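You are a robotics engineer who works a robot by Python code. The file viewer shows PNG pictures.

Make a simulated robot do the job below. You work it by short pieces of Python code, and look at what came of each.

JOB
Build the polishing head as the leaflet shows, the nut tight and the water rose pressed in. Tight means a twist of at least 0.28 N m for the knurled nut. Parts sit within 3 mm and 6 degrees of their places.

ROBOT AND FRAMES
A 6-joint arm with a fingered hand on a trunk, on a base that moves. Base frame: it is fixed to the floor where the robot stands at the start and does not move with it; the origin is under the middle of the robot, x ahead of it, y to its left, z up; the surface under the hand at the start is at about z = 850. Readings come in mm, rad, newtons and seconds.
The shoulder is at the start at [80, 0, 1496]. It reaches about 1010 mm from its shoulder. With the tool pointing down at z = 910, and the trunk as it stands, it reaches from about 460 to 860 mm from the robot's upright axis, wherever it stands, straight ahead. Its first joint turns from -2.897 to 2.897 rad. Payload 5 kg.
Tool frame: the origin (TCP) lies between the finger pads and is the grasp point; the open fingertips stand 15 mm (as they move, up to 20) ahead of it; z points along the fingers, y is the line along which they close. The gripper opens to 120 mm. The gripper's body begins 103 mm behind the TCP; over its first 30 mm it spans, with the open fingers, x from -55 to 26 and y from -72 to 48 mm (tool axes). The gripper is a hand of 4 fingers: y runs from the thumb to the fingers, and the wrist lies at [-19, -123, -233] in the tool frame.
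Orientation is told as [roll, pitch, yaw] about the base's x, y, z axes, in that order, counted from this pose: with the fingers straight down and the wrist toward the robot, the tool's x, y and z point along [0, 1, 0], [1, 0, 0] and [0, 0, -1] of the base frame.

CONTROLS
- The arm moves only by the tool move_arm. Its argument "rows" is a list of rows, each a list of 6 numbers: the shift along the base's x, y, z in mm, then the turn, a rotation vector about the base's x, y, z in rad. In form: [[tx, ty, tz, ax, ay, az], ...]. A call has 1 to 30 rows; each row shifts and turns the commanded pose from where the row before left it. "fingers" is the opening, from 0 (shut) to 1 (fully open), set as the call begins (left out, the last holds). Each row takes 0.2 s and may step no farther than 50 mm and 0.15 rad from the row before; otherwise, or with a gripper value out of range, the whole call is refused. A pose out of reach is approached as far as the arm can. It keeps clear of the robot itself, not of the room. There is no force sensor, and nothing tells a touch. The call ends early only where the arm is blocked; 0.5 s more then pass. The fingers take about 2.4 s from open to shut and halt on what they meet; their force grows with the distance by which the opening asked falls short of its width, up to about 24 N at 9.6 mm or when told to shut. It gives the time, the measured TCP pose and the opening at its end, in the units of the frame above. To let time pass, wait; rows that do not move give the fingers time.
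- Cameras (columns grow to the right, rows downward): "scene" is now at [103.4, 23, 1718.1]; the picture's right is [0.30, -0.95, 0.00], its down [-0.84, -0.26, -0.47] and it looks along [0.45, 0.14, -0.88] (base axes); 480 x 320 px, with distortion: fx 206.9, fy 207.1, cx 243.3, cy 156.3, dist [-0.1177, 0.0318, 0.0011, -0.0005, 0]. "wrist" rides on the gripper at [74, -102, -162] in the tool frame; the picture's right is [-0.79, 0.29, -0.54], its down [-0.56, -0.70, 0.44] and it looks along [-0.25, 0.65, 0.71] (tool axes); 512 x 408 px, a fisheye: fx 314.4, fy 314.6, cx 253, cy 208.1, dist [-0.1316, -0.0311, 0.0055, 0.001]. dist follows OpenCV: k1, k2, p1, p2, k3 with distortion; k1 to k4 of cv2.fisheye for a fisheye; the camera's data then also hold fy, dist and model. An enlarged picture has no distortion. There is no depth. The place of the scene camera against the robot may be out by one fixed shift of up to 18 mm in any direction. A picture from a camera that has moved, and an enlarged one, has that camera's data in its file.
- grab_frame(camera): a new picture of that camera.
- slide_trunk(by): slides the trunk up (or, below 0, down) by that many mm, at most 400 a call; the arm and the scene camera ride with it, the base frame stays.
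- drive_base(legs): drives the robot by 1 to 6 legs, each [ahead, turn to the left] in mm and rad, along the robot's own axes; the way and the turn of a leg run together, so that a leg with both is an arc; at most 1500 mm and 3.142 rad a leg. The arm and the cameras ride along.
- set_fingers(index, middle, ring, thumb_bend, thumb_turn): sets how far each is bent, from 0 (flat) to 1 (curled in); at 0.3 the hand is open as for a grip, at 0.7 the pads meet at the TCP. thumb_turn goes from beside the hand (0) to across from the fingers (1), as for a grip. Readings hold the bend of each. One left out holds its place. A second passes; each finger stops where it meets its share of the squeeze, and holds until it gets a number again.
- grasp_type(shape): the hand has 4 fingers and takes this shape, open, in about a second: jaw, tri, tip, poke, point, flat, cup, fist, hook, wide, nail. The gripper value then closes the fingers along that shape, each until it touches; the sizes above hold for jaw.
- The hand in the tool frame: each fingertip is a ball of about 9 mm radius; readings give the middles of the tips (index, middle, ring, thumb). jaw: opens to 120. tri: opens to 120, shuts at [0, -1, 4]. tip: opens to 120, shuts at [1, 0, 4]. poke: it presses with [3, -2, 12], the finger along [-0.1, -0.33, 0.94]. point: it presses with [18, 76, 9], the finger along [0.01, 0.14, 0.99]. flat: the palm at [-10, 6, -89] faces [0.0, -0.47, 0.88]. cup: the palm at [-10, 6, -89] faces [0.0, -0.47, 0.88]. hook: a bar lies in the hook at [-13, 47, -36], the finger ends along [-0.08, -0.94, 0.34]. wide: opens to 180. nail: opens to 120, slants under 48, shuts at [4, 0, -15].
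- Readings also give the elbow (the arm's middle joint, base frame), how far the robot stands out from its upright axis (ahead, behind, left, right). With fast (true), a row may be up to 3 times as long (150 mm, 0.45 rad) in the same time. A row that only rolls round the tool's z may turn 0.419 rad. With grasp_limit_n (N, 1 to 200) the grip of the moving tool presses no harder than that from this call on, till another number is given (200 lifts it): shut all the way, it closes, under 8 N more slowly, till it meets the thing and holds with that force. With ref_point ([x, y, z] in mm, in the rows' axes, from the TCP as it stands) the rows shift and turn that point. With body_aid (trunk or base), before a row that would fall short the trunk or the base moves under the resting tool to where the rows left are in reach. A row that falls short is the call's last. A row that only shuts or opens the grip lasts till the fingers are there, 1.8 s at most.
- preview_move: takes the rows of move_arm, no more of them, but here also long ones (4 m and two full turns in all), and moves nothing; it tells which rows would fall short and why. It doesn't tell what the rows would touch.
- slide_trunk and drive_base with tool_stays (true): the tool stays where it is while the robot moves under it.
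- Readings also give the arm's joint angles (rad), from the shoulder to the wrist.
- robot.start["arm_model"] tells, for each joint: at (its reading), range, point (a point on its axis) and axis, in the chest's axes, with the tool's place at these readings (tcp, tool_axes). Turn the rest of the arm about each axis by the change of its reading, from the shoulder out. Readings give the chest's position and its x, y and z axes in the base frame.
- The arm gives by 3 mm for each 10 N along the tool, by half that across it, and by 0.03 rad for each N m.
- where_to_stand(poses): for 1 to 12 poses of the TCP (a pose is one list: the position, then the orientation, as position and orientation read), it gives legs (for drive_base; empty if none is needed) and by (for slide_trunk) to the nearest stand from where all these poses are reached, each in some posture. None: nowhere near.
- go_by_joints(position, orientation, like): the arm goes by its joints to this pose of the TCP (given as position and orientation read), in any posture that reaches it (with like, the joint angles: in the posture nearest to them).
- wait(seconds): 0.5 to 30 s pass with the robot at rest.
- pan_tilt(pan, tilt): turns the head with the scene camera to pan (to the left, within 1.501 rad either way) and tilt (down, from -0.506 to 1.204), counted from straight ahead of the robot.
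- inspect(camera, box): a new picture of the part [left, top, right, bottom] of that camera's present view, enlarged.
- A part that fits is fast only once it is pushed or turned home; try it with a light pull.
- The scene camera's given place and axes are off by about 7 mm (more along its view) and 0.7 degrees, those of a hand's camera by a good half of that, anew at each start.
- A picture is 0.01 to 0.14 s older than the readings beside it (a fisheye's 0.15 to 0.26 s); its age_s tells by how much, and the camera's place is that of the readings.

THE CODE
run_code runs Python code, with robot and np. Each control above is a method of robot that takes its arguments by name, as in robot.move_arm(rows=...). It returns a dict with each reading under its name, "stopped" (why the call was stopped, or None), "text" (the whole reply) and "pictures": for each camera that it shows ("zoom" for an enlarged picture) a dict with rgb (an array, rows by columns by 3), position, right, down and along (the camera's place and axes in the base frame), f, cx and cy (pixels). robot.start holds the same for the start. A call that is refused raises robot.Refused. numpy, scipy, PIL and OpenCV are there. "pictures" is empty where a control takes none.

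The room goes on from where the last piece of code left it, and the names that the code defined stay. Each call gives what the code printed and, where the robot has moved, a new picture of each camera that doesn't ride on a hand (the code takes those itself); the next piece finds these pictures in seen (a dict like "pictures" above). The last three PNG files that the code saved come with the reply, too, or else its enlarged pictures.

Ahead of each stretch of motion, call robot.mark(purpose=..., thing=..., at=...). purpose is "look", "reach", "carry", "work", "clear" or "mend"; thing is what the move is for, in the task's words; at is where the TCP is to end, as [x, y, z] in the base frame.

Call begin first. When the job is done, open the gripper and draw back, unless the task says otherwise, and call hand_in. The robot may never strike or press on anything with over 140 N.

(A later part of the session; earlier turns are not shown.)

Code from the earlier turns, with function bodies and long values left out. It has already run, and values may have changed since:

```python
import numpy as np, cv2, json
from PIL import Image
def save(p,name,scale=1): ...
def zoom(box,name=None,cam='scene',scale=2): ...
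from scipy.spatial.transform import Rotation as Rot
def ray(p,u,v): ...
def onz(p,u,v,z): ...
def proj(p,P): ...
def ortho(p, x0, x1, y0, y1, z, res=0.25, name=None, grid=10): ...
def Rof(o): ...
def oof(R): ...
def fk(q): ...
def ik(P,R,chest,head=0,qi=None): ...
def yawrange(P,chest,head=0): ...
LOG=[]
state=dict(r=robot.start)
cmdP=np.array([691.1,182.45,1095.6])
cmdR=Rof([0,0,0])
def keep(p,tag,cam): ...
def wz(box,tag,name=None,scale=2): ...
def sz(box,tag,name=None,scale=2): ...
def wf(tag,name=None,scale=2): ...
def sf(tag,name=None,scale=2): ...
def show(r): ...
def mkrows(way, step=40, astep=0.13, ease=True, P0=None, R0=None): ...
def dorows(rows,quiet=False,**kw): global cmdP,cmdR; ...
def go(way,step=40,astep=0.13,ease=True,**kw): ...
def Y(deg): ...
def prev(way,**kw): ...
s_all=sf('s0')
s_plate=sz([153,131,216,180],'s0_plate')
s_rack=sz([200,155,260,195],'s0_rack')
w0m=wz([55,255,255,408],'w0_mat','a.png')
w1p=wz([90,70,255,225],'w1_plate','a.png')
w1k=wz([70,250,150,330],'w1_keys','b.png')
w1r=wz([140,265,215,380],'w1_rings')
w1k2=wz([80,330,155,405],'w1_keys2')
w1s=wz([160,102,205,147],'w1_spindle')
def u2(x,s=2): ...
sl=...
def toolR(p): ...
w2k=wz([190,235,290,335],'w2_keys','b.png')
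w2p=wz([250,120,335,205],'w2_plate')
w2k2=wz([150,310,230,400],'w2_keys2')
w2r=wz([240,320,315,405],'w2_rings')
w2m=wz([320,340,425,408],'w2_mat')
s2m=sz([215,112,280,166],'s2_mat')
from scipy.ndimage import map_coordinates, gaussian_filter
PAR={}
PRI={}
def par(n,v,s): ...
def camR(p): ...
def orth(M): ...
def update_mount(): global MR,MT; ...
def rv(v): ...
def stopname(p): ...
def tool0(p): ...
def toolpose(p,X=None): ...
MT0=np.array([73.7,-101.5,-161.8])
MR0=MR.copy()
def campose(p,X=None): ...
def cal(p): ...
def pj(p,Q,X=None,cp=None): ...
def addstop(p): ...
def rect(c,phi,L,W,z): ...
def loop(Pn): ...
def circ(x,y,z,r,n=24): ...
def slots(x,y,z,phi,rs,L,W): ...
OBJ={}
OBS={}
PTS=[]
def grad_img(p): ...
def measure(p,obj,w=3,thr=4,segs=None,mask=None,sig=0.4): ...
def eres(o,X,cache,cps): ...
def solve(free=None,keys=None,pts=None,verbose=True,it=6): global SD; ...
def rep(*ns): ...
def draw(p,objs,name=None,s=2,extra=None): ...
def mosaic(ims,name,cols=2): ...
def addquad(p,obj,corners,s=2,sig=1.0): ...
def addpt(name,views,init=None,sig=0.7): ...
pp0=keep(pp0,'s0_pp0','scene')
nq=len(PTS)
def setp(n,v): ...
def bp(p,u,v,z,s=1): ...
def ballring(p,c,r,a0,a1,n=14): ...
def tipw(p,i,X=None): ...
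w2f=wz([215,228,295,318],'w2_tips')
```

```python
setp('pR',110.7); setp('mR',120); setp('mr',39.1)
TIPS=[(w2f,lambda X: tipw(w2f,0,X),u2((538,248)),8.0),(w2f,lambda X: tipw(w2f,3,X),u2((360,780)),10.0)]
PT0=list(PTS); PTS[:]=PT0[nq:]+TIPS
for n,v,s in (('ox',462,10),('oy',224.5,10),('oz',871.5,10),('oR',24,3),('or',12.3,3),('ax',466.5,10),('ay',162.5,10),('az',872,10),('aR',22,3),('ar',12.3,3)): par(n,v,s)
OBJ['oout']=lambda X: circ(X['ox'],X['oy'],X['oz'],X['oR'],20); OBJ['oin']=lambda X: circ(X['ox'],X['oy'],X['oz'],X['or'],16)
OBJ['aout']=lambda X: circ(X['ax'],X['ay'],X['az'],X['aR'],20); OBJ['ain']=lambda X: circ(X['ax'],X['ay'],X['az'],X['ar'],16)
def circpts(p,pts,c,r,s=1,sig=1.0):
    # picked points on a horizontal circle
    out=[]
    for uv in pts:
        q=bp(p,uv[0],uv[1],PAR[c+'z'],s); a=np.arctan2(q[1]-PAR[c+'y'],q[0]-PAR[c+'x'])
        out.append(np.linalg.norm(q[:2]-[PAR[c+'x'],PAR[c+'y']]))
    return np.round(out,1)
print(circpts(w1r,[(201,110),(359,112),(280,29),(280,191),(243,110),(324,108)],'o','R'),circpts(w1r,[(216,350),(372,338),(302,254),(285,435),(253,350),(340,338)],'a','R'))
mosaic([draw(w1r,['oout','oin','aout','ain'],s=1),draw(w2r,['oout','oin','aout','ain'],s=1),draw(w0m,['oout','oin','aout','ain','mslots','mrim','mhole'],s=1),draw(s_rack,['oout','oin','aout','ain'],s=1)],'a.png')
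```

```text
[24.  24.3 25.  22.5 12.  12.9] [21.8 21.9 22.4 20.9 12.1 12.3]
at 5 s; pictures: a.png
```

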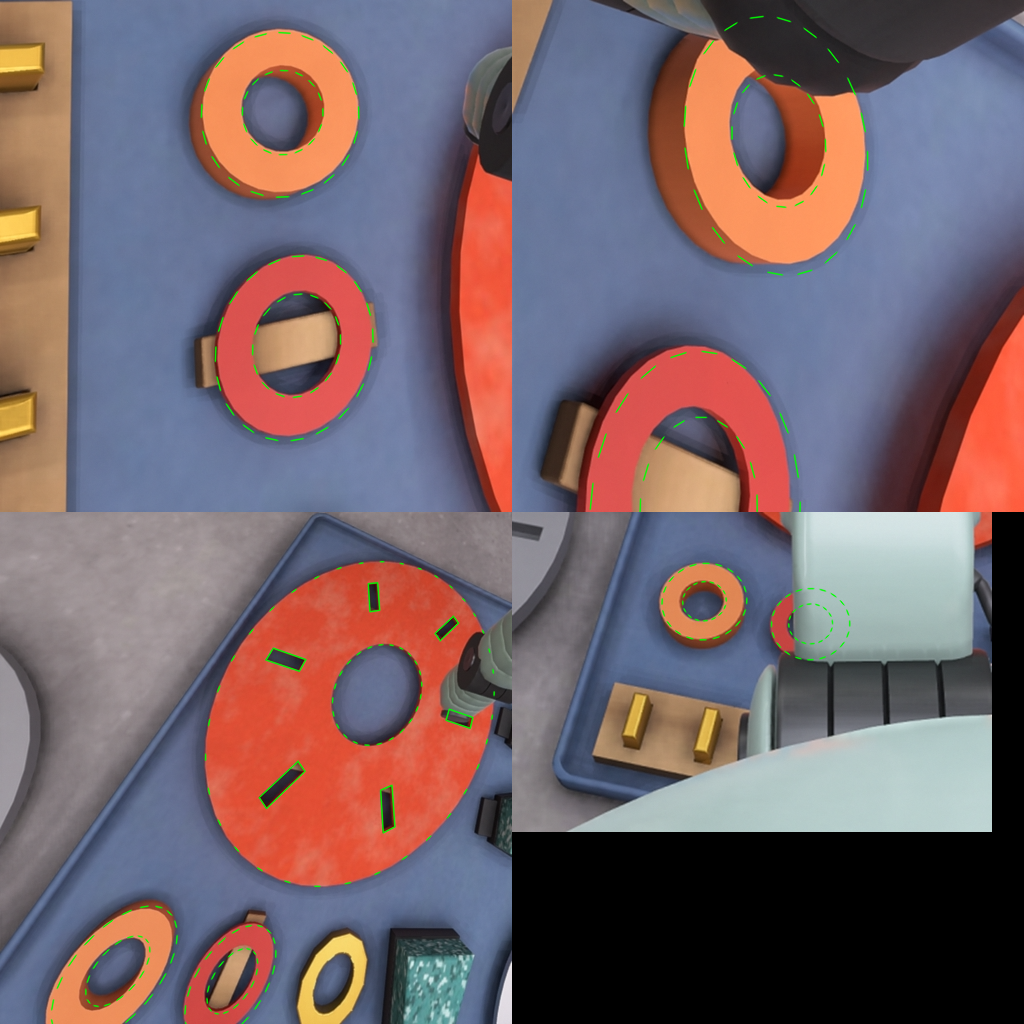

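```python
for n,v in (('oy',225.6),('oz',872.5),('oR',23.8),('az',874),('ax',465.7),('ay',163.2),('aR',21.6)): setp(n,v)
def nothand(p,thr=75):
    # mask out the dark/green hand
    im=p['rgb'].astype(int); m=(im.max(2)<thr).astype(np.uint8)
    m=cv2.morphologyEx(m,cv2.MORPH_OPEN,np.ones((25,25),np.uint8))
    return cv2.dilate(m,np.ones((25,25),np.uint8))==0
def allm(w):
    for p in (w1p,s_plate,pp0): measure(p,'pslots',w); measure(p,'prim',w)
    measure(w2p,'pslots',w,segs=[8,9,10,11,12,14,15],mask=nothand(w2p)); measure(w2p,'prim',w,mask=nothand(w2p))
    measure(w0m,'mslots',w,segs=range(20)); measure(w0m,'mrim',w,segs=range(0,24)); measure(w0m,'mhole',w)
    measure(s2m,'mslots',w,segs=[0,1,2,3,4,5,6,7,16,17,18,19,20,21,22,23]); measure(s2m,'mrim',w,segs=list(range(0,10))+list(range(27,36)))
    measure(w2m,'mslots',w+2); measure(w2m,'mhole',w+2); measure(w2m,'mrim',w+2)
    for p in (w1r,w2r,w0m):
        for o in ('oout','oin','aout','ain'): measure(p,o,w+(3 if p is w2r else 0),mask=nothand(p) if p is w2r else None)
    for o in ('oout','oin'): measure(s_rack,o,w)
allm(4); solve(verbose=False); allm(2); solve()
def repall():
    rep('px','py','pz','pphi','rs','sL','sW','pR'); rep('mx','my','mz','mphi','mL','mW','mR','mr'); rep('wx','wy','wz','wa','wb','wc'); rep('sx','sy','sz','sa','sb','sc')
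repall(); rep('ox','oy','oz','oR','or'); rep('ax','ay','az','aR','ar')
for n in ('ra','rb','rc','rd','ka'): rep(n+'x',n+'y',n+'z')
print({k:round(v,4) for k,v in PAR.items() if k[0]=='s' and k[1].isdigit()})
mosaic([draw(w2m,['mslots','mrim','mhole'],s=1),draw(w2r,['oout','oin','aout','ain'],s=1),draw(w0m,['oout','oin','aout','ain','mslots','mrim','mhole'],s=1),draw(w1p,['pslots','prim'],s=1)],'a.png')
save(w1k2,'b.png',2); save(w2k2,'c.png',2)
```

```text
w1_plate/pslots:68,0.28 w1_plate/prim:34,0.30 s0_plate/pslots:60,0.16 s0_plate/prim:29,0.22 s0_pp0/pslots:60,0.18 s0_pp0/prim:28,0.12 w2_plate/pslots:24,0.19 w2_plate/prim:13,0.41 w0_mat/mslots:45,0.16 w0_mat/mrim:24,0.13 w0_mat/mhole:24,0.14 s2_mat/mslots:38,0.17 s2_mat/mrim:19,0.06 w2_mat/mslots:42,0.15 w2_mat/mhole:18,0.08 w2_mat/mrim:17,0.13 w1_rings/oout:20,0.06 w1_rings/oin:16,0.04 w1_rings/aout:25,0.09 w1_rings/ain:16,0.08 w2_rings/oout:27,0.15 w2_rings/oin:11,0.06 w2_rings/aout:26,0.17 w2_rings/ain:13,0.08 w0_mat/oout:14,0.11 w0_mat/oin:16,0.10 w0_mat/aout:8,0.02 w0_mat/ain:9,0.43 s0_rack/oout:20,0.09 s0_rack/oin:16,0.10
pts [[0.3, 0.8], [-0.1, -0.4], [-0.8, -0.5], [-0.0, 0.2], [-0.4, -0.3], [0.4, 0.5], [-0.1, -0.5], [0.2, 0.3], [-0.1, -0.2], [0.2, 0.2], [-0.1, -0.2], [-4.3, 4.9], [13.4, 7.6]]
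px=458.65(1.34)  py=428.08(1.04)  pz=878.50(1.57)  pphi=0.6152(0.0036)  rs=85.28(0.22)  sL=26.91(0.10)  sW=8.75(0.06)  pR=112.07(0.29)
mx=632.90(0.67)  my=163.93(0.60)  mz=876.52(1.58)  mphi=0.6162(0.0036)  mL=27.54(0.14)  mW=9.41(0.08)  mR=121.46(0.31)  mr=40.00(0.11)
wx=-0.05(0.58)  wy=1.43(0.83)  wz=0.64(1.38)  wa=-0.0022(0.0020)  wb=-0.0066(0.0018)  wc=-0.0006(0.0026)
sx=-2.81(1.35)  sy=-2.93(1.74)  sz=2.92(2.15)  sa=-0.0004(0.0010)  sb=-0.0017(0.0010)  sc=0.0045(0.0036)
ox=460.35(0.70)  oy=228.56(0.62)  oz=868.40(1.59)  oR=24.08(0.07)  or=12.73(0.04)
ax=466.06(0.54)  ay=165.43(0.50)  az=865.87(1.60)  aR=22.05(0.06)  ar=12.71(0.04)
rax=355.19(0.82)  ray=253.76(0.92)  raz=866.47(1.68)
rbx=398.91(0.88)  rby=258.01(1.02)  rbz=866.00(2.55)
rcx=365.86(0.75)  rcy=230.20(0.85)  rcz=866.48(1.70)
rdx=392.96(0.75)  rdy=232.59(0.80)  rdz=866.93(1.70)
kax=365.65(0.80)  kay=238.87(0.98)  kaz=881.61(1.96)
{'s3.4x': -0.5401, 's3.4y': -0.3752, 's3.4z': 0.066, 's3.4a': 0.0019, 's3.4b': -0.0016, 's3.4c': 0.0011, 's5.0x': 0.1377, 's5.0y': 0.3358, 's5.0z': 0.4546, 's5.0a': -0.0038, 's5.0b': 0.0004, 's5.0c': -0.0041, 's0.0x': 0.4221, 's0.0y': 0.0492, 's0.0z': -0.5288, 's0.0a': -0.0001, 's0.0b': -0.0012, 's0.0c': 0.003}
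at 5 s; pictures: a.png, b.png, c.png
```

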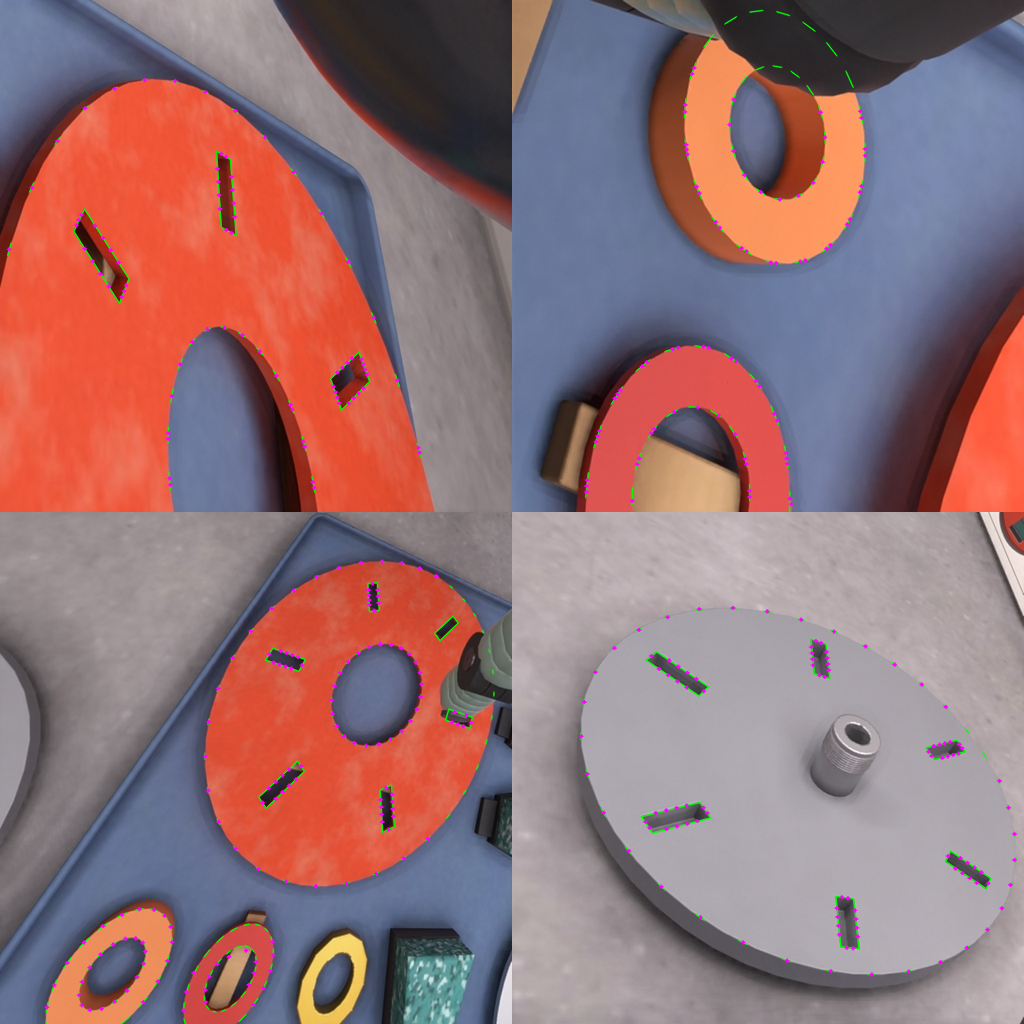

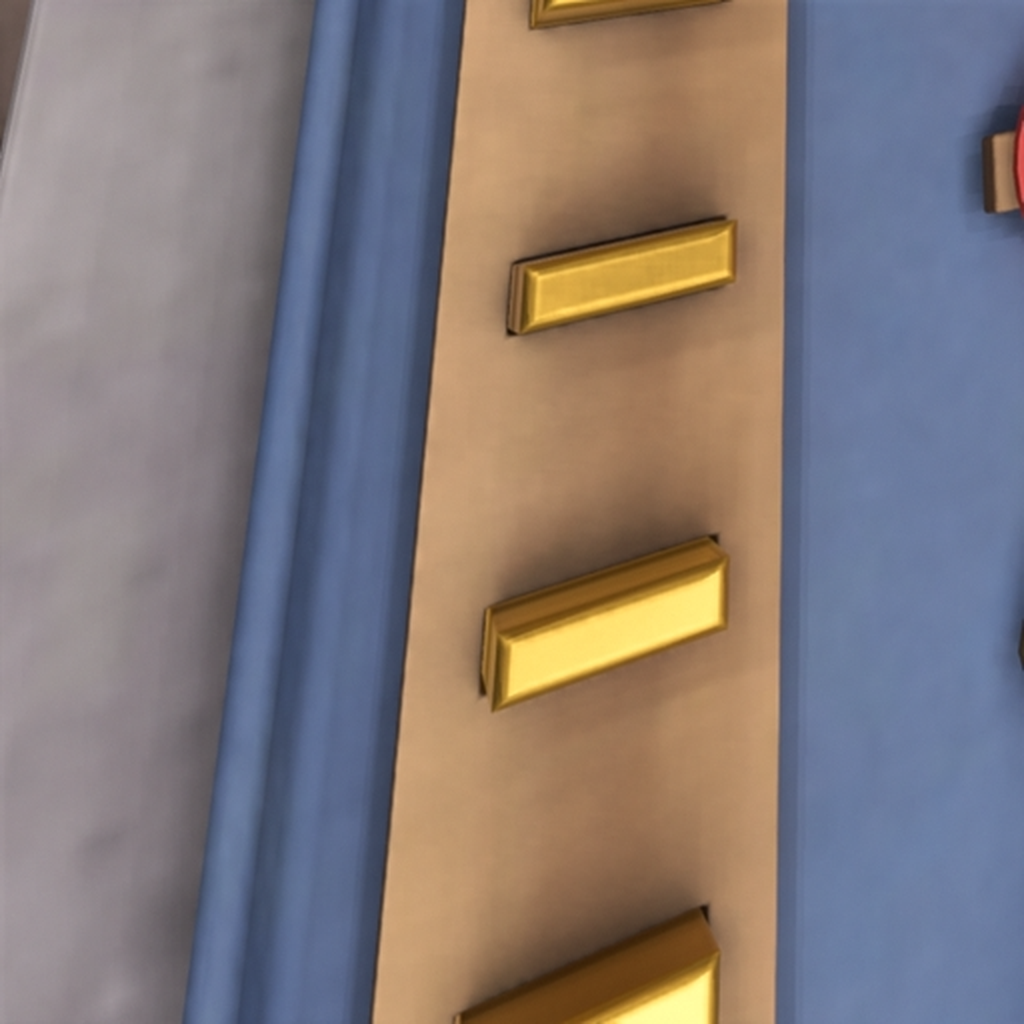

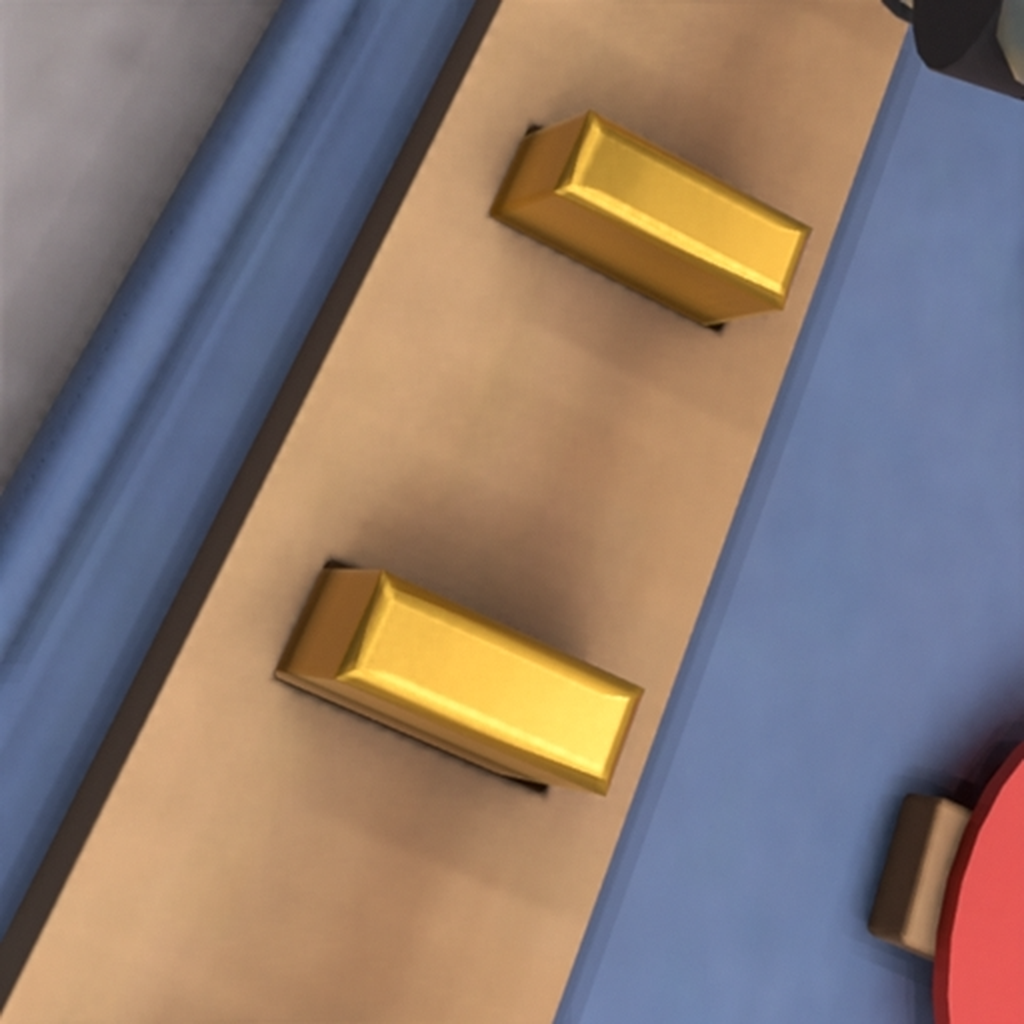

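```python
par('wf',0,0.003); par('sf',0,0.003)
def pj(p,Q,X=None,cp=None):
    X_=PAR if X is None else X
    cp=campose(p,X) if cp is None else cp
    P,R=cp[0],cp[1]; f=p['f']*(1+cp[2])
    c=(np.atleast_2d(Q)-P)@R
    return np.stack([p['cx']+f*c[:,0]/c[:,2],p['cy']+f*c[:,1]/c[:,2]],1)
def campose(p,X=None):
    X=PAR if X is None else X
    if p['cam']=='wrist':
        P,R=toolpose(p,X)
        return P+R@(MT0+np.array([X['wx'],X['wy'],X['wz']])), R@MR0@rv([X['wa'],X['wb'],X['wc']]), X['wf']
    return np.array(p['position'])+np.array([X['sx'],X['sy'],X['sz']]), rv([X['sa'],X['sb'],X['sc']])@orth(camR(p)), X['sf']
def cal(p):
    P,R,k=campose(p); q=dict(p); q['position']=P; q['right'],q['down'],q['along']=R.T; q['f']=p['f']*(1+k)
    if 'fy' in q: q['fy']=p['fy']*(1+k)
    return q
def ballring(p,c,r,a0,a1,n=14):
    P,R,_=campose(p); d=c-P; D=np.linalg.norm(d); d/=D
    e1=R[:,0]-d*(R[:,0]@d); e1/=np.linalg.norm(e1); e2=np.cross(d,e1)
    a=np.radians(np.linspace(a0,a1,n)); rr=r*np.sqrt(1-(r/D)**2)
    q=c-d*r*r/D+rr*(np.cos(a)[:,None]*e1+np.sin(a)[:,None]*e2); t=(-np.sin(a)[:,None]*e1+np.cos(a)[:,None]*e2)*0.5
    return np.stack([q-t,q+t],1)
def addstop(p):
    s=stopname(p)
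    if p['cam']=='wrist' and s+'x' not in PAR:
        for n in 'xyz': par(s+n,0,0.45)
        for n in 'abc': par(s+n,0,0.0016)
for k in list(PRI):
    if k[0]=='s' and k[1].isdigit(): PRI[k]=(0,0.45 if k[-1] in 'xyz' else 0.0016)
par('kz',882,5); par('kL',26,2); par('kT',7.6,1)
for k in range(6):
    par('k%dx'%k,379+3.9*k,5); par('k%dy'%k,236-42*k,5); par('k%dp'%k,0.09,0.1)
    OBJ['key%d'%k]=lambda X,k=k: loop(rect([X['k%dx'%k],X['k%dy'%k]],X['k%dp'%k],X['kL'],X['kT'],X['kz']))
def addcorners(p,obj,corners,s=2,sig=1.5):
    c=u2(corners,s); A=pj(p,OBJ[obj](PAR)[:,0]); addstop(p)
    if len(c)==4: A=A-A.mean(0)+c.mean(0)
    for x in c:
        j=int(np.argmin(np.linalg.norm(A-x,axis=1))); PTS.append((p,lambda X,j=j,obj=obj: OBJ[obj](X)[j,0],x,sig))
addcorners(w1k,'key0',[(378,277),(652,267),(649,333),(373,350)])
addcorners(w1k,'key1',[(348,681),(643,645),(641,724),(345,768)])
addcorners(w2k,'key0',[(227,392),(193,478)])
addcorners(w2k2,'key1',[(590,111),(812,228),(785,308),(557,192)])
addcorners(w2k2,'key2',[(384,571),(644,689),(606,796),(338,679)])
addcorners(w1k2,'key2',[(524,266),(737,220),(735,280),(520,334)])
addcorners(w1k2,'key3',[(496,632),(728,555),(726,627),(492,712)])
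solve(verbose=False); repall(); rep('wf','sf'); rep('kz','kL','kT','raz','rcz')
for k in range(4): rep('k%dx'%k,'k%dy'%k,'k%dp'%k)
print({k:round(v,4) for k,v in PAR.items() if k[0]=='s' and k[1].isdigit()})
print(np.round([pj(p,f(PAR))[0]-uv for p,f,uv,s in PTS],1).tolist())
# spindle
for z in (912,915,918): print(z,bp(w1s,298,213,z),bp(pp0,518,325,z,2.5))
```

```text
px=458.83(1.32)  py=427.64(1.06)  pz=878.67(1.52)  pphi=0.6153(0.0036)  rs=85.24(0.23)  sL=26.90(0.10)  sW=8.75(0.06)  pR=112.03(0.31)
mx=632.99(0.70)  my=163.57(0.65)  mz=876.75(1.53)  mphi=0.6163(0.0036)  mL=27.53(0.14)  mW=9.40(0.09)  mR=121.42(0.33)  mr=39.97(0.11)
wx=-0.10(0.64)  wy=0.77(0.86)  wz=0.43(1.35)  wa=-0.0016(0.0021)  wb=-0.0058(0.0019)  wc=-0.0008(0.0026)
sx=-2.71(1.92)  sy=-3.30(1.79)  sz=2.89(2.96)  sa=-0.0003(0.0010)  sb=-0.0019(0.0011)  sc=0.0045(0.0035)
wf=0.0012(0.0012)  sf=0.0002(0.0026)
kz=882.42(1.56)  kL=25.86(0.14)  kT=7.80(0.11)  raz=866.86(1.63)  rcz=866.85(1.65)
k0x=379.06(0.76)  k0y=235.66(0.81)  k0p=0.0996(0.0107)
k1x=382.80(0.67)  k1y=195.63(0.73)  k1p=0.0994(0.0080)
k2x=386.47(0.60)  k2y=155.60(0.67)  k2p=0.0950(0.0076)
k3x=389.99(0.57)  k3y=115.81(0.64)  k3p=0.0981(0.0121)
{'s3.4x': -0.4945, 's3.4y': -0.4556, 's3.4z': -0.0201, 's3.4a': 0.002, 's3.4b': -0.0018, 's3.4c': 0.0011, 's5.0x': 0.1094, 's5.0y': 0.33, 's5.0z': 0.4759, 's5.0a': -0.005, 's5.0b': 0.0007, 's5.0c': -0.0045, 's0.0x': 0.4174, 's0.0y': 0.0552, 's0.0z': -0.4715, 's0.0a': -0.0002, 's0.0b': -0.002, 's0.0c': 0.0035}
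[[0.1, 0.5], [-0.1, -0.2], [-0.7, -0.5], [-0.0, 0.2], [-0.4, -0.2], [0.3, 0.3], [-0.1, -0.3], [0.1, 0.1], [-0.0, -0.1], [0.0, -0.0], [-0.0, 0.0], [-5.4, 2.5], [12.5, 4.3], [0.2, 0.1], [-0.5, -1.0], [0.5, 0.8], [0.3, 0.6], [0.7, 0.6], [-0.2, -0.3], [0.1, 0.0], [-0.6, -0.1], [0.7, 0.0], [-0.9, -0.6], [0.6, 0.1], [0.5, -0.2], [-0.4, 0.1], [-0.6, -0.2], [0.0, 0.4], [0.2, 0.2], [0.1, -0.7], [-0.6, -0.6], [0.6, 0.5], [-0.1, 0.0], [0.3, 0.8], [0.2, -0.2], [0.4, 0.4], [-0.2, 0.1], [0.1, -0.1], [-0.3, -0.3]]
912 [459.38 428.74 912.  ] [459.3  427.86 912.  ]
915 [458.15 425.51 915.  ] [457.97 426.35 915.  ]
918 [456.92 422.28 918.  ] [456.64 424.84 918.  ]
at 5 s; pictures: none, as the robot has not moved
```

```python
robot.mark(purpose='reach',thing='first key',at=[379.5,236.2,883])
r=go([([379.6,236.2,883.2],Y(95.6))],step=25)
def tipbox(): return [205,235,285,315]
g0=wz(tipbox(),'k0_pre')
draw(g0,['key0',ballring(g0,tipw(g0,0),9,0,360,30),ballring(g0,tipw(g0,3),9,0,360,30)],'a.png')
```

```text
t 6.1 stopped None pos [378.9, 237.0, 884.1] ori [-0.001, -0.004, 1.667] gap 19.9
  cmd [379.6 236.2 883.2] [0.   0.   1.67] err [-0.7  0.8  0.9] [ 4. -1. -2.] tips [[1.3, 18.6, 5.3], [-11.0, -3.9, -55.1], [-32.7, -7.8, -64.6], [-0.3, -20.3, 2.2]] chest [0.2, 1.0, 1495.8]
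at 6 s; pictures: scene, a.png
```

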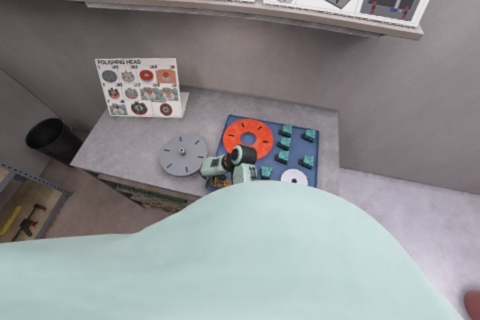

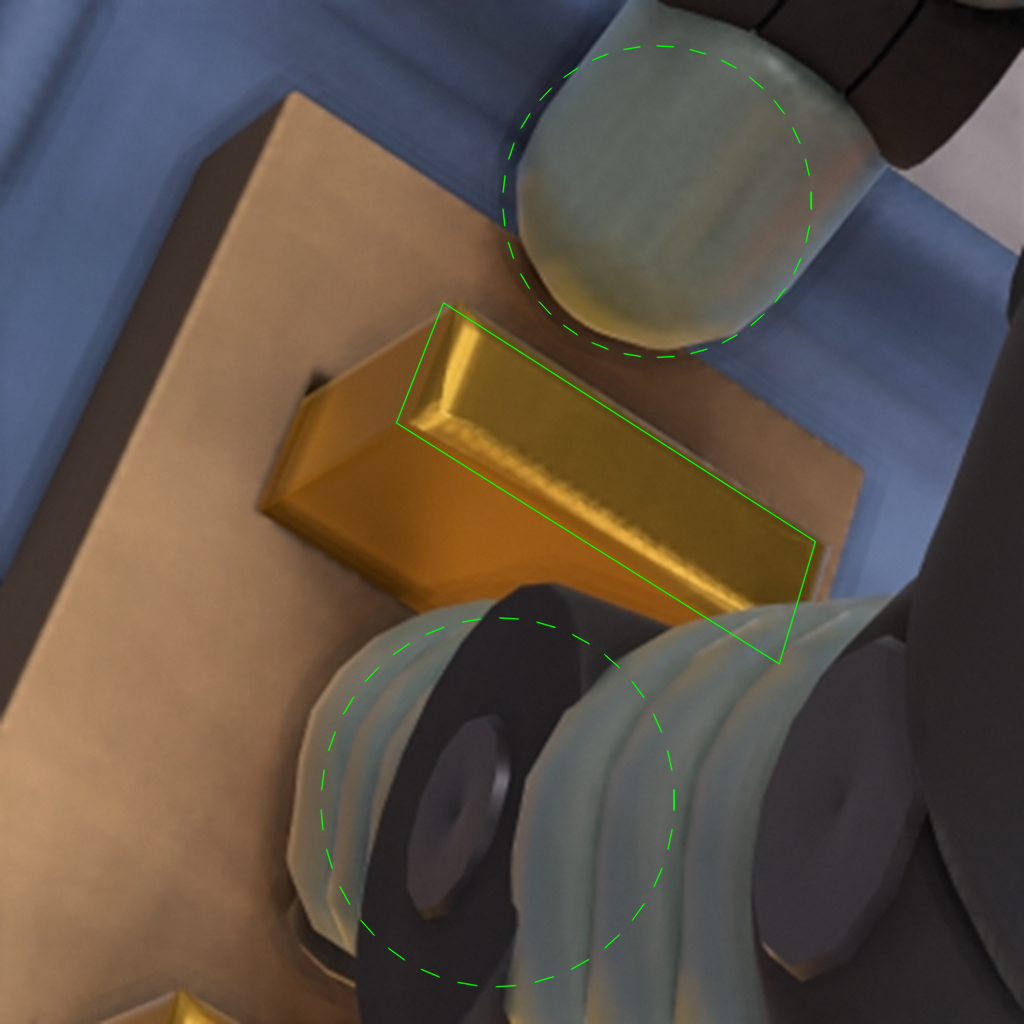

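```python
Z=[0.,0,0,0,0,0]
r=dorows([Z],fingers=0.0,grasp_limit_n=12)
print(r['bend'])
g1=wz(tipbox(),'k0_shut')
robot.mark(purpose='carry',thing='first key',at=[466,343,895])
r=go([([379.6,236.2,915],cmdR)],step=14)
g2=wz(tipbox(),'k0_up')
draw(g1,['key0',ballring(g1,tipw(g1,0),9,0,360,30),ballring(g1,tipw(g1,3),9,0,360,30)],'a.png')
save(g2,'b.png',2)
```

```text
t 7.8 stopped None pos [378.8, 237.0, 884.2] ori [-0.001, -0.004, 1.667] gap 6.4
  cmd [379.6 236.2 883.2] [0.   0.   1.67] err [-0.8  0.8  1. ] [ 4. -1. -2.] tips [[3.1, 10.1, 5.7], [-11.7, -4.0, -63.8], [-33.4, -6.0, -73.2], [1.1, -11.7, 3.4]] chest [0.2, 1.1, 1495.8]
[0.69, 0.98, 0.99, 0.68, 1.0]
t 8.9 stopped None pos [378.5, 237.1, 914.4] ori [-0.003, -0.004, 1.667] gap 4.2
  cmd [379.6 236.2 915. ] [0.   0.   1.67] err [-1.1  0.9 -0.6] [ 4. -3. -2.] tips [[3.1, 10.1, 5.7], [-10.9, -2.7, -68.4], [-33.4, -6.2, -76.6], [1.1, -11.7, 3.4]] chest [0.3, 1.2, 1495.8]
at 9 s; pictures: scene, a.png, b.png
```

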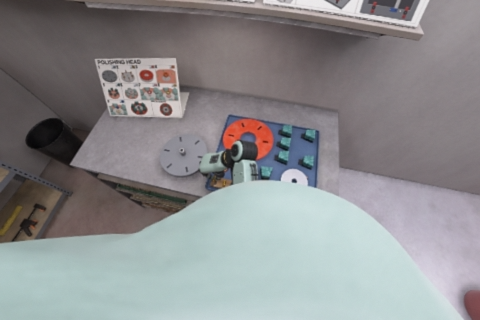

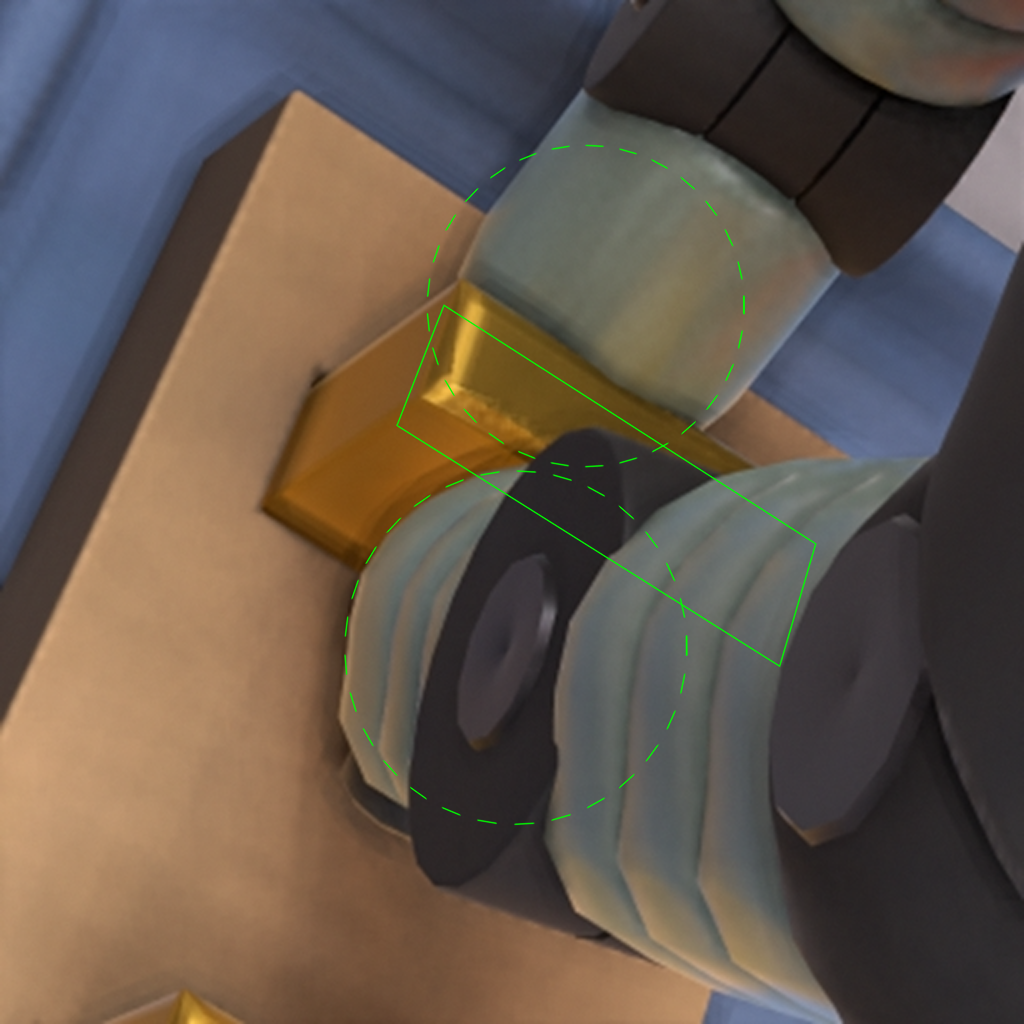

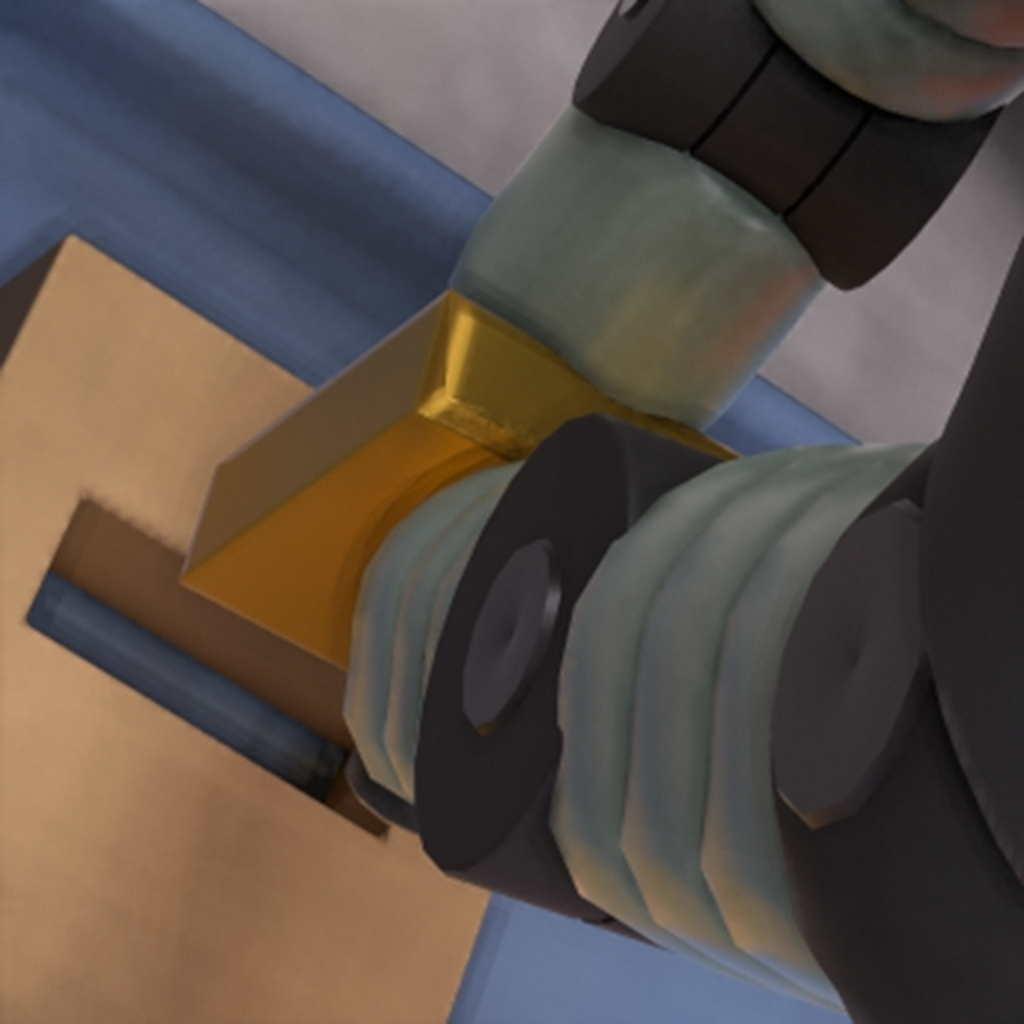

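```python
addpt('ra',[(g0,(295,91)),(g2,(70,234))]); addpt('rb',[(g0,(864,467))]); addpt('rc',[(g0,(258,511)),(g2,(24,624))]); addpt('rd',[(g2,(386,839))])
addcorners(g0,'key0',[(457,302),(830,546)])
par('tz',854,5)
PTS.append((g0,lambda X: np.array([X['rax'],X['ray'],X['tz']]),u2((203,160)),1.5))
solve(verbose=False); repall(); rep('kz','kL','kT','raz','rcz','tz'); rep('k0x','k0y','k0p')
print({k:round(v,4) for k,v in PAR.items() if k[0]=='s' and k[1].isdigit()})
par('kH',PAR['kz']-PAR['tz'],0.7)
def held(X,h='h'):
    return np.array([X[h+'x'],X[h+'y'],X[h+'z']]), rv([X[h+'a'],X[h+'b'],X[h+'c']])
def keyverts(X):
    # tool-like axes: origin in the middle of the top face, z down
    L,T,H=X['kL']/2,X['kT']/2,X['kH']
    return np.array([[L,T,0],[L,-T,0],[L,T,H],[L,-T,H],[-L,T,0],[-L,-T,0],[-L,T,H],[-L,-T,H]])
def inhand(p,V,X):
    t,R=held(X); P,Rt=toolpose(p,X)
    return (V@R.T+t)@Rt.T+P
def keyedges(V):
    def part(a,b,f0,f1): return [V[a]+f0*(V[b]-V[a]),V[a]+f1*(V[b]-V[a])]
    return np.array([part(0,2,0.03,0.5),part(0,2,0.5,1),part(2,3,0,1),part(3,7,0,0.25),part(3,7,0.2,0.42),part(1,3,0.1,0.55),part(1,3,0.5,1),part(0,4,0,0.35),part(0,4,0.3,0.7)])
def sethand(t,rot=(0,0,0),st=(1.5,0.7,1.0),sr=0.06):
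    for n,v,s in zip('xyz',t,st): par('h'+n,v,s)
    for n,v in zip('abc',rot): par('h'+n,v,sr)
HN=['hx','hy','hz','ha','hb','hc']
P,R=toolpose(g0); t0=R.T@(np.array([PAR['k0x'],PAR['k0y'],PAR['kz']])-P); print('key in tool before the pinch',t0)
sethand([t0[0],-0.5,t0[2]])
addstop(g2)
pts=[(g2,lambda X,j=j: inhand(g2,keyverts(X),X)[j],u2(uv),1.5) for j,uv in ((0,(450,290)),(1,(416,410)),(2,(217,466)),(3,(181,581)))]
solve(HN+['kH'],[],pts); rep(*HN,'kH')
OBJ['hk']=lambda X: keyedges(inhand(g2,keyverts(X),X))
measure(g2,'hk',4,thr=2); solve(HN+['kH'],[(g2['i'],'hk')],pts); rep(*HN,'kH')
draw(g2,['hk'],'a.png')
```

```text
px=458.92(1.24)  py=427.41(1.01)  pz=879.34(1.40)  pphi=0.6145(0.0035)  rs=85.09(0.21)  sL=26.86(0.10)  sW=8.73(0.06)  pR=111.83(0.28)
mx=632.62(0.63)  my=163.69(0.64)  mz=877.35(1.41)  mphi=0.6155(0.0035)  mL=27.48(0.14)  mW=9.38(0.08)  mR=121.21(0.30)  mr=39.90(0.10)
wx=-0.03(0.61)  wy=0.79(0.81)  wz=0.48(1.28)  wa=-0.0021(0.0021)  wb=-0.0057(0.0019)  wc=-0.0005(0.0026)
sx=-2.29(1.86)  sy=-2.54(1.73)  sz=2.04(2.88)  sa=-0.0003(0.0010)  sb=-0.0019(0.0011)  sc=0.0037(0.0035)
kz=882.83(1.42)  kL=25.87(0.13)  kT=7.79(0.11)  raz=868.04(1.45)  rcz=867.19(1.48)  tz=856.30(1.50)
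k0x=379.17(0.67)  k0y=235.86(0.77)  k0p=0.0935(0.0078)
{'s3.4x': -0.3485, 's3.4y': -0.1807, 's3.4z': 0.2428, 's3.4a': 0.0024, 's3.4b': -0.0019, 's3.4c': 0.0009, 's5.0x': 0.3055, 's5.0y': 0.7375, 's5.0z': 0.88, 's5.0a': -0.0045, 's5.0b': 0.0008, 's5.0c': -0.0048, 's0.0x': 0.3037, 's0.0y': 0.0008, 's0.0z': -0.4661, 's0.0a': -0.0004, 's0.0b': -0.0019, 's0.0c': 0.0033, 's6.1x': -0.5524, 's6.1y': 0.0774, 's6.1z': 0.03, 's6.1a': -0.0001, 's6.1b': 0.0002, 's6.1c': 0.0004, 's8.9x': 0.3212, 's8.9y': -0.7172, 's8.9z': -0.7282, 's8.9a': -0.0006, 's8.9b': -0.0003, 's8.9c': 0.0001}
key in tool before the pinch [-0.79 -1.49  0.94]

pts [[0.3, 0.2], [-0.3, 0.1], [0.5, 0.1], [-0.5, -0.3]]
hx=-0.33(0.30)  hy=-0.22(0.47)  hz=0.63(0.75)  ha=0.0750(0.0154)  hb=-0.0137(0.0102)  hc=-0.0563(0.0205)  kH=26.61(0.64)
k0_up/hk:36,0.20
pts [[1.0, 0.3], [-0.2, -0.2], [0.1, 1.4], [-1.4, 0.6]]
hx=-0.43(0.25)  hy=-0.22(0.42)  hz=0.73(0.64)  ha=0.0732(0.0111)  hb=-0.0166(0.0059)  hc=-0.0462(0.0038)  kH=27.05(0.42)
at 9 s; pictures: a.png
```

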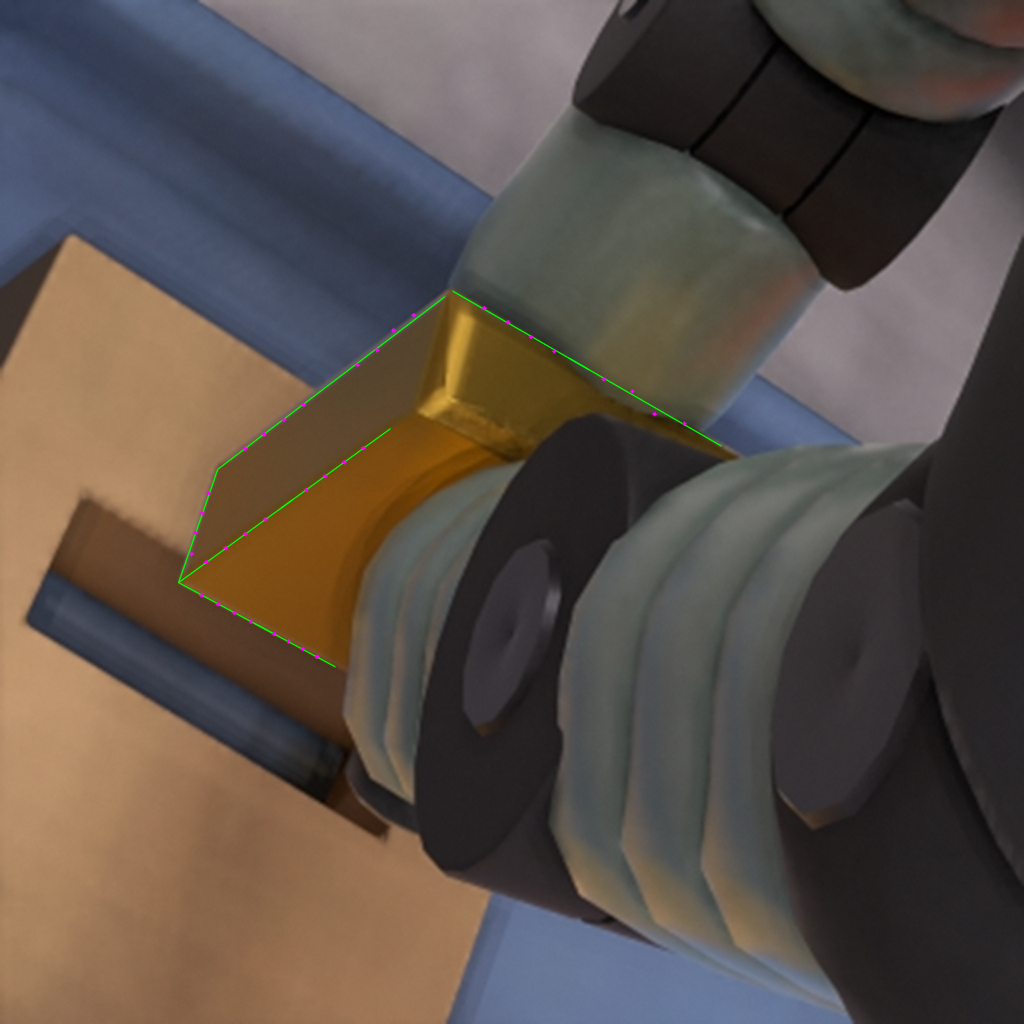

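```python
def slotc(k,X=None):
    X=PAR if X is None else X
    a=X['pphi']+k*np.pi/3
    return np.array([X['px']+X['rs']*np.cos(a),X['py']+X['rs']*np.sin(a),X['pz']]),a
def keytarget(k,yaw_near,h):
    c,a=slotc(k); y=np.degrees(a)+90; y+=180*np.round((yaw_near-y)/180)
    t,Rh=held(PAR); Rt=Y(y)@Rh.T
    return c+[0,0,h]-Rt@(t+Rh@[0,0,PAR['kH']]),Rt
for zc in (1496,1446,1416):
    print(zc,[ (n,round(ik(P,R,[0,0,zc])[1],1)) for n,(P,R) in dict(s0=keytarget(0,125,-10),s0h=keytarget(0,125,30),s1=keytarget(1,5,-10),s4=keytarget(4,5,20),s3=keytarget(3,125,20),s5=keytarget(5,65,-10),k5=([398,36,883],Y(95)),k5h=([398,36,930],Y(95)),k0h=([380,236,930],Y(95))).items()])
P,R=keytarget(3,125,4); print(P,oof(R))
robot.mark(purpose='carry',thing='first key',at=[float(v) for v in P-[0,0,16]])
Rm=Rot.from_rotvec(0.85*Rot.from_matrix(R@cmdR.T).as_rotvec()).as_matrix()@cmdR
r=go([(cmdP+0.2*(P-cmdP)+[0,0,10],Rot.from_rotvec(0.2*Rot.from_matrix(R@cmdR.T).as_rotvec()).as_matrix()@cmdR),(P+[0,0,14],R),(P,R)],step=35)
h1=wz([190,245,270,325],'k0_hover'); h1w=wz([100,180,270,350],'k0_hoverw')
def sbox(Q,w=40):
    s=dict(s_all); s['dist']=np.array([-0.1177,0.0318,0.0011,-0.0005,0]); s['position']=s_all['position']+np.array(state['r']['chest position'])-s_all['chest']
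    c=proj(cal(s),Q)[0]; return [c[0]-w,c[1]-w/1.5,c[0]+w,c[1]+w/1.5]
h1s=sz(sbox(slotc(3)[0]+[30,20,0]),'k0_hovers')
def hk(p): return keyedges(inhand(p,keyverts(PAR),PAR))
draw(h1,['pslots',hk(h1)],'a.png'); draw(h1w,['pslots','prim'],'b.png'); draw(h1s,['pslots',hk(h1)],'c.png',s=3)
```

```text
1496 [('s0', np.float64(5.3)), ('s0h', np.float64(0.0)), ('s1', np.float64(0.0)), ('s4', np.float64(0.0)), ('s3', np.float64(0.0)), ('s5', np.float64(0.0)), ('k5', np.float64(0.0)), ('k5h', np.float64(6.2)), ('k0h', np.float64(0.0))]
1446 [('s0', np.float64(0.0)), ('s0h', np.float64(0.0)), ('s1', np.float64(0.0)), ('s4', np.float64(0.0)), ('s3', np.float64(0.0)), ('s5', np.float64(0.0)), ('k5', np.float64(8.0)), ('k5h', np.float64(35.1)), ('k0h', np.float64(0.0))]
1416 [('s0', np.float64(0.0)), ('s0h', np.float64(0.0)), ('s1', np.float64(0.0)), ('s4', np.float64(0.0)), ('s3', np.float64(0.0)), ('s5', np.float64(0.0)), ('k5', np.float64(25.4)), ('k5h', np.float64(51.9)), ('k0h', np.float64(0.0))]
[388.97 378.26 911.15] [ 0.02 -0.07  2.14]
t 10.6 stopped None pos [388.4, 377.6, 910.0] ori [0.02, -0.075, 2.134] gap 4.2
  cmd [388.97 378.26 911.15] [ 0.02 -0.07  2.14] err [-0.57 -0.66 -1.15] [ 1.  3. -4.] tips [[3.1, 10.1, 5.7], [-10.9, -2.7, -68.4], [-33.4, -6.2, -76.6], [1.1, -11.7, 3.4]] chest [-0.4, -1.4, 1496.0]
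at 11 s; pictures: scene, a.png, b.png, c.png
```

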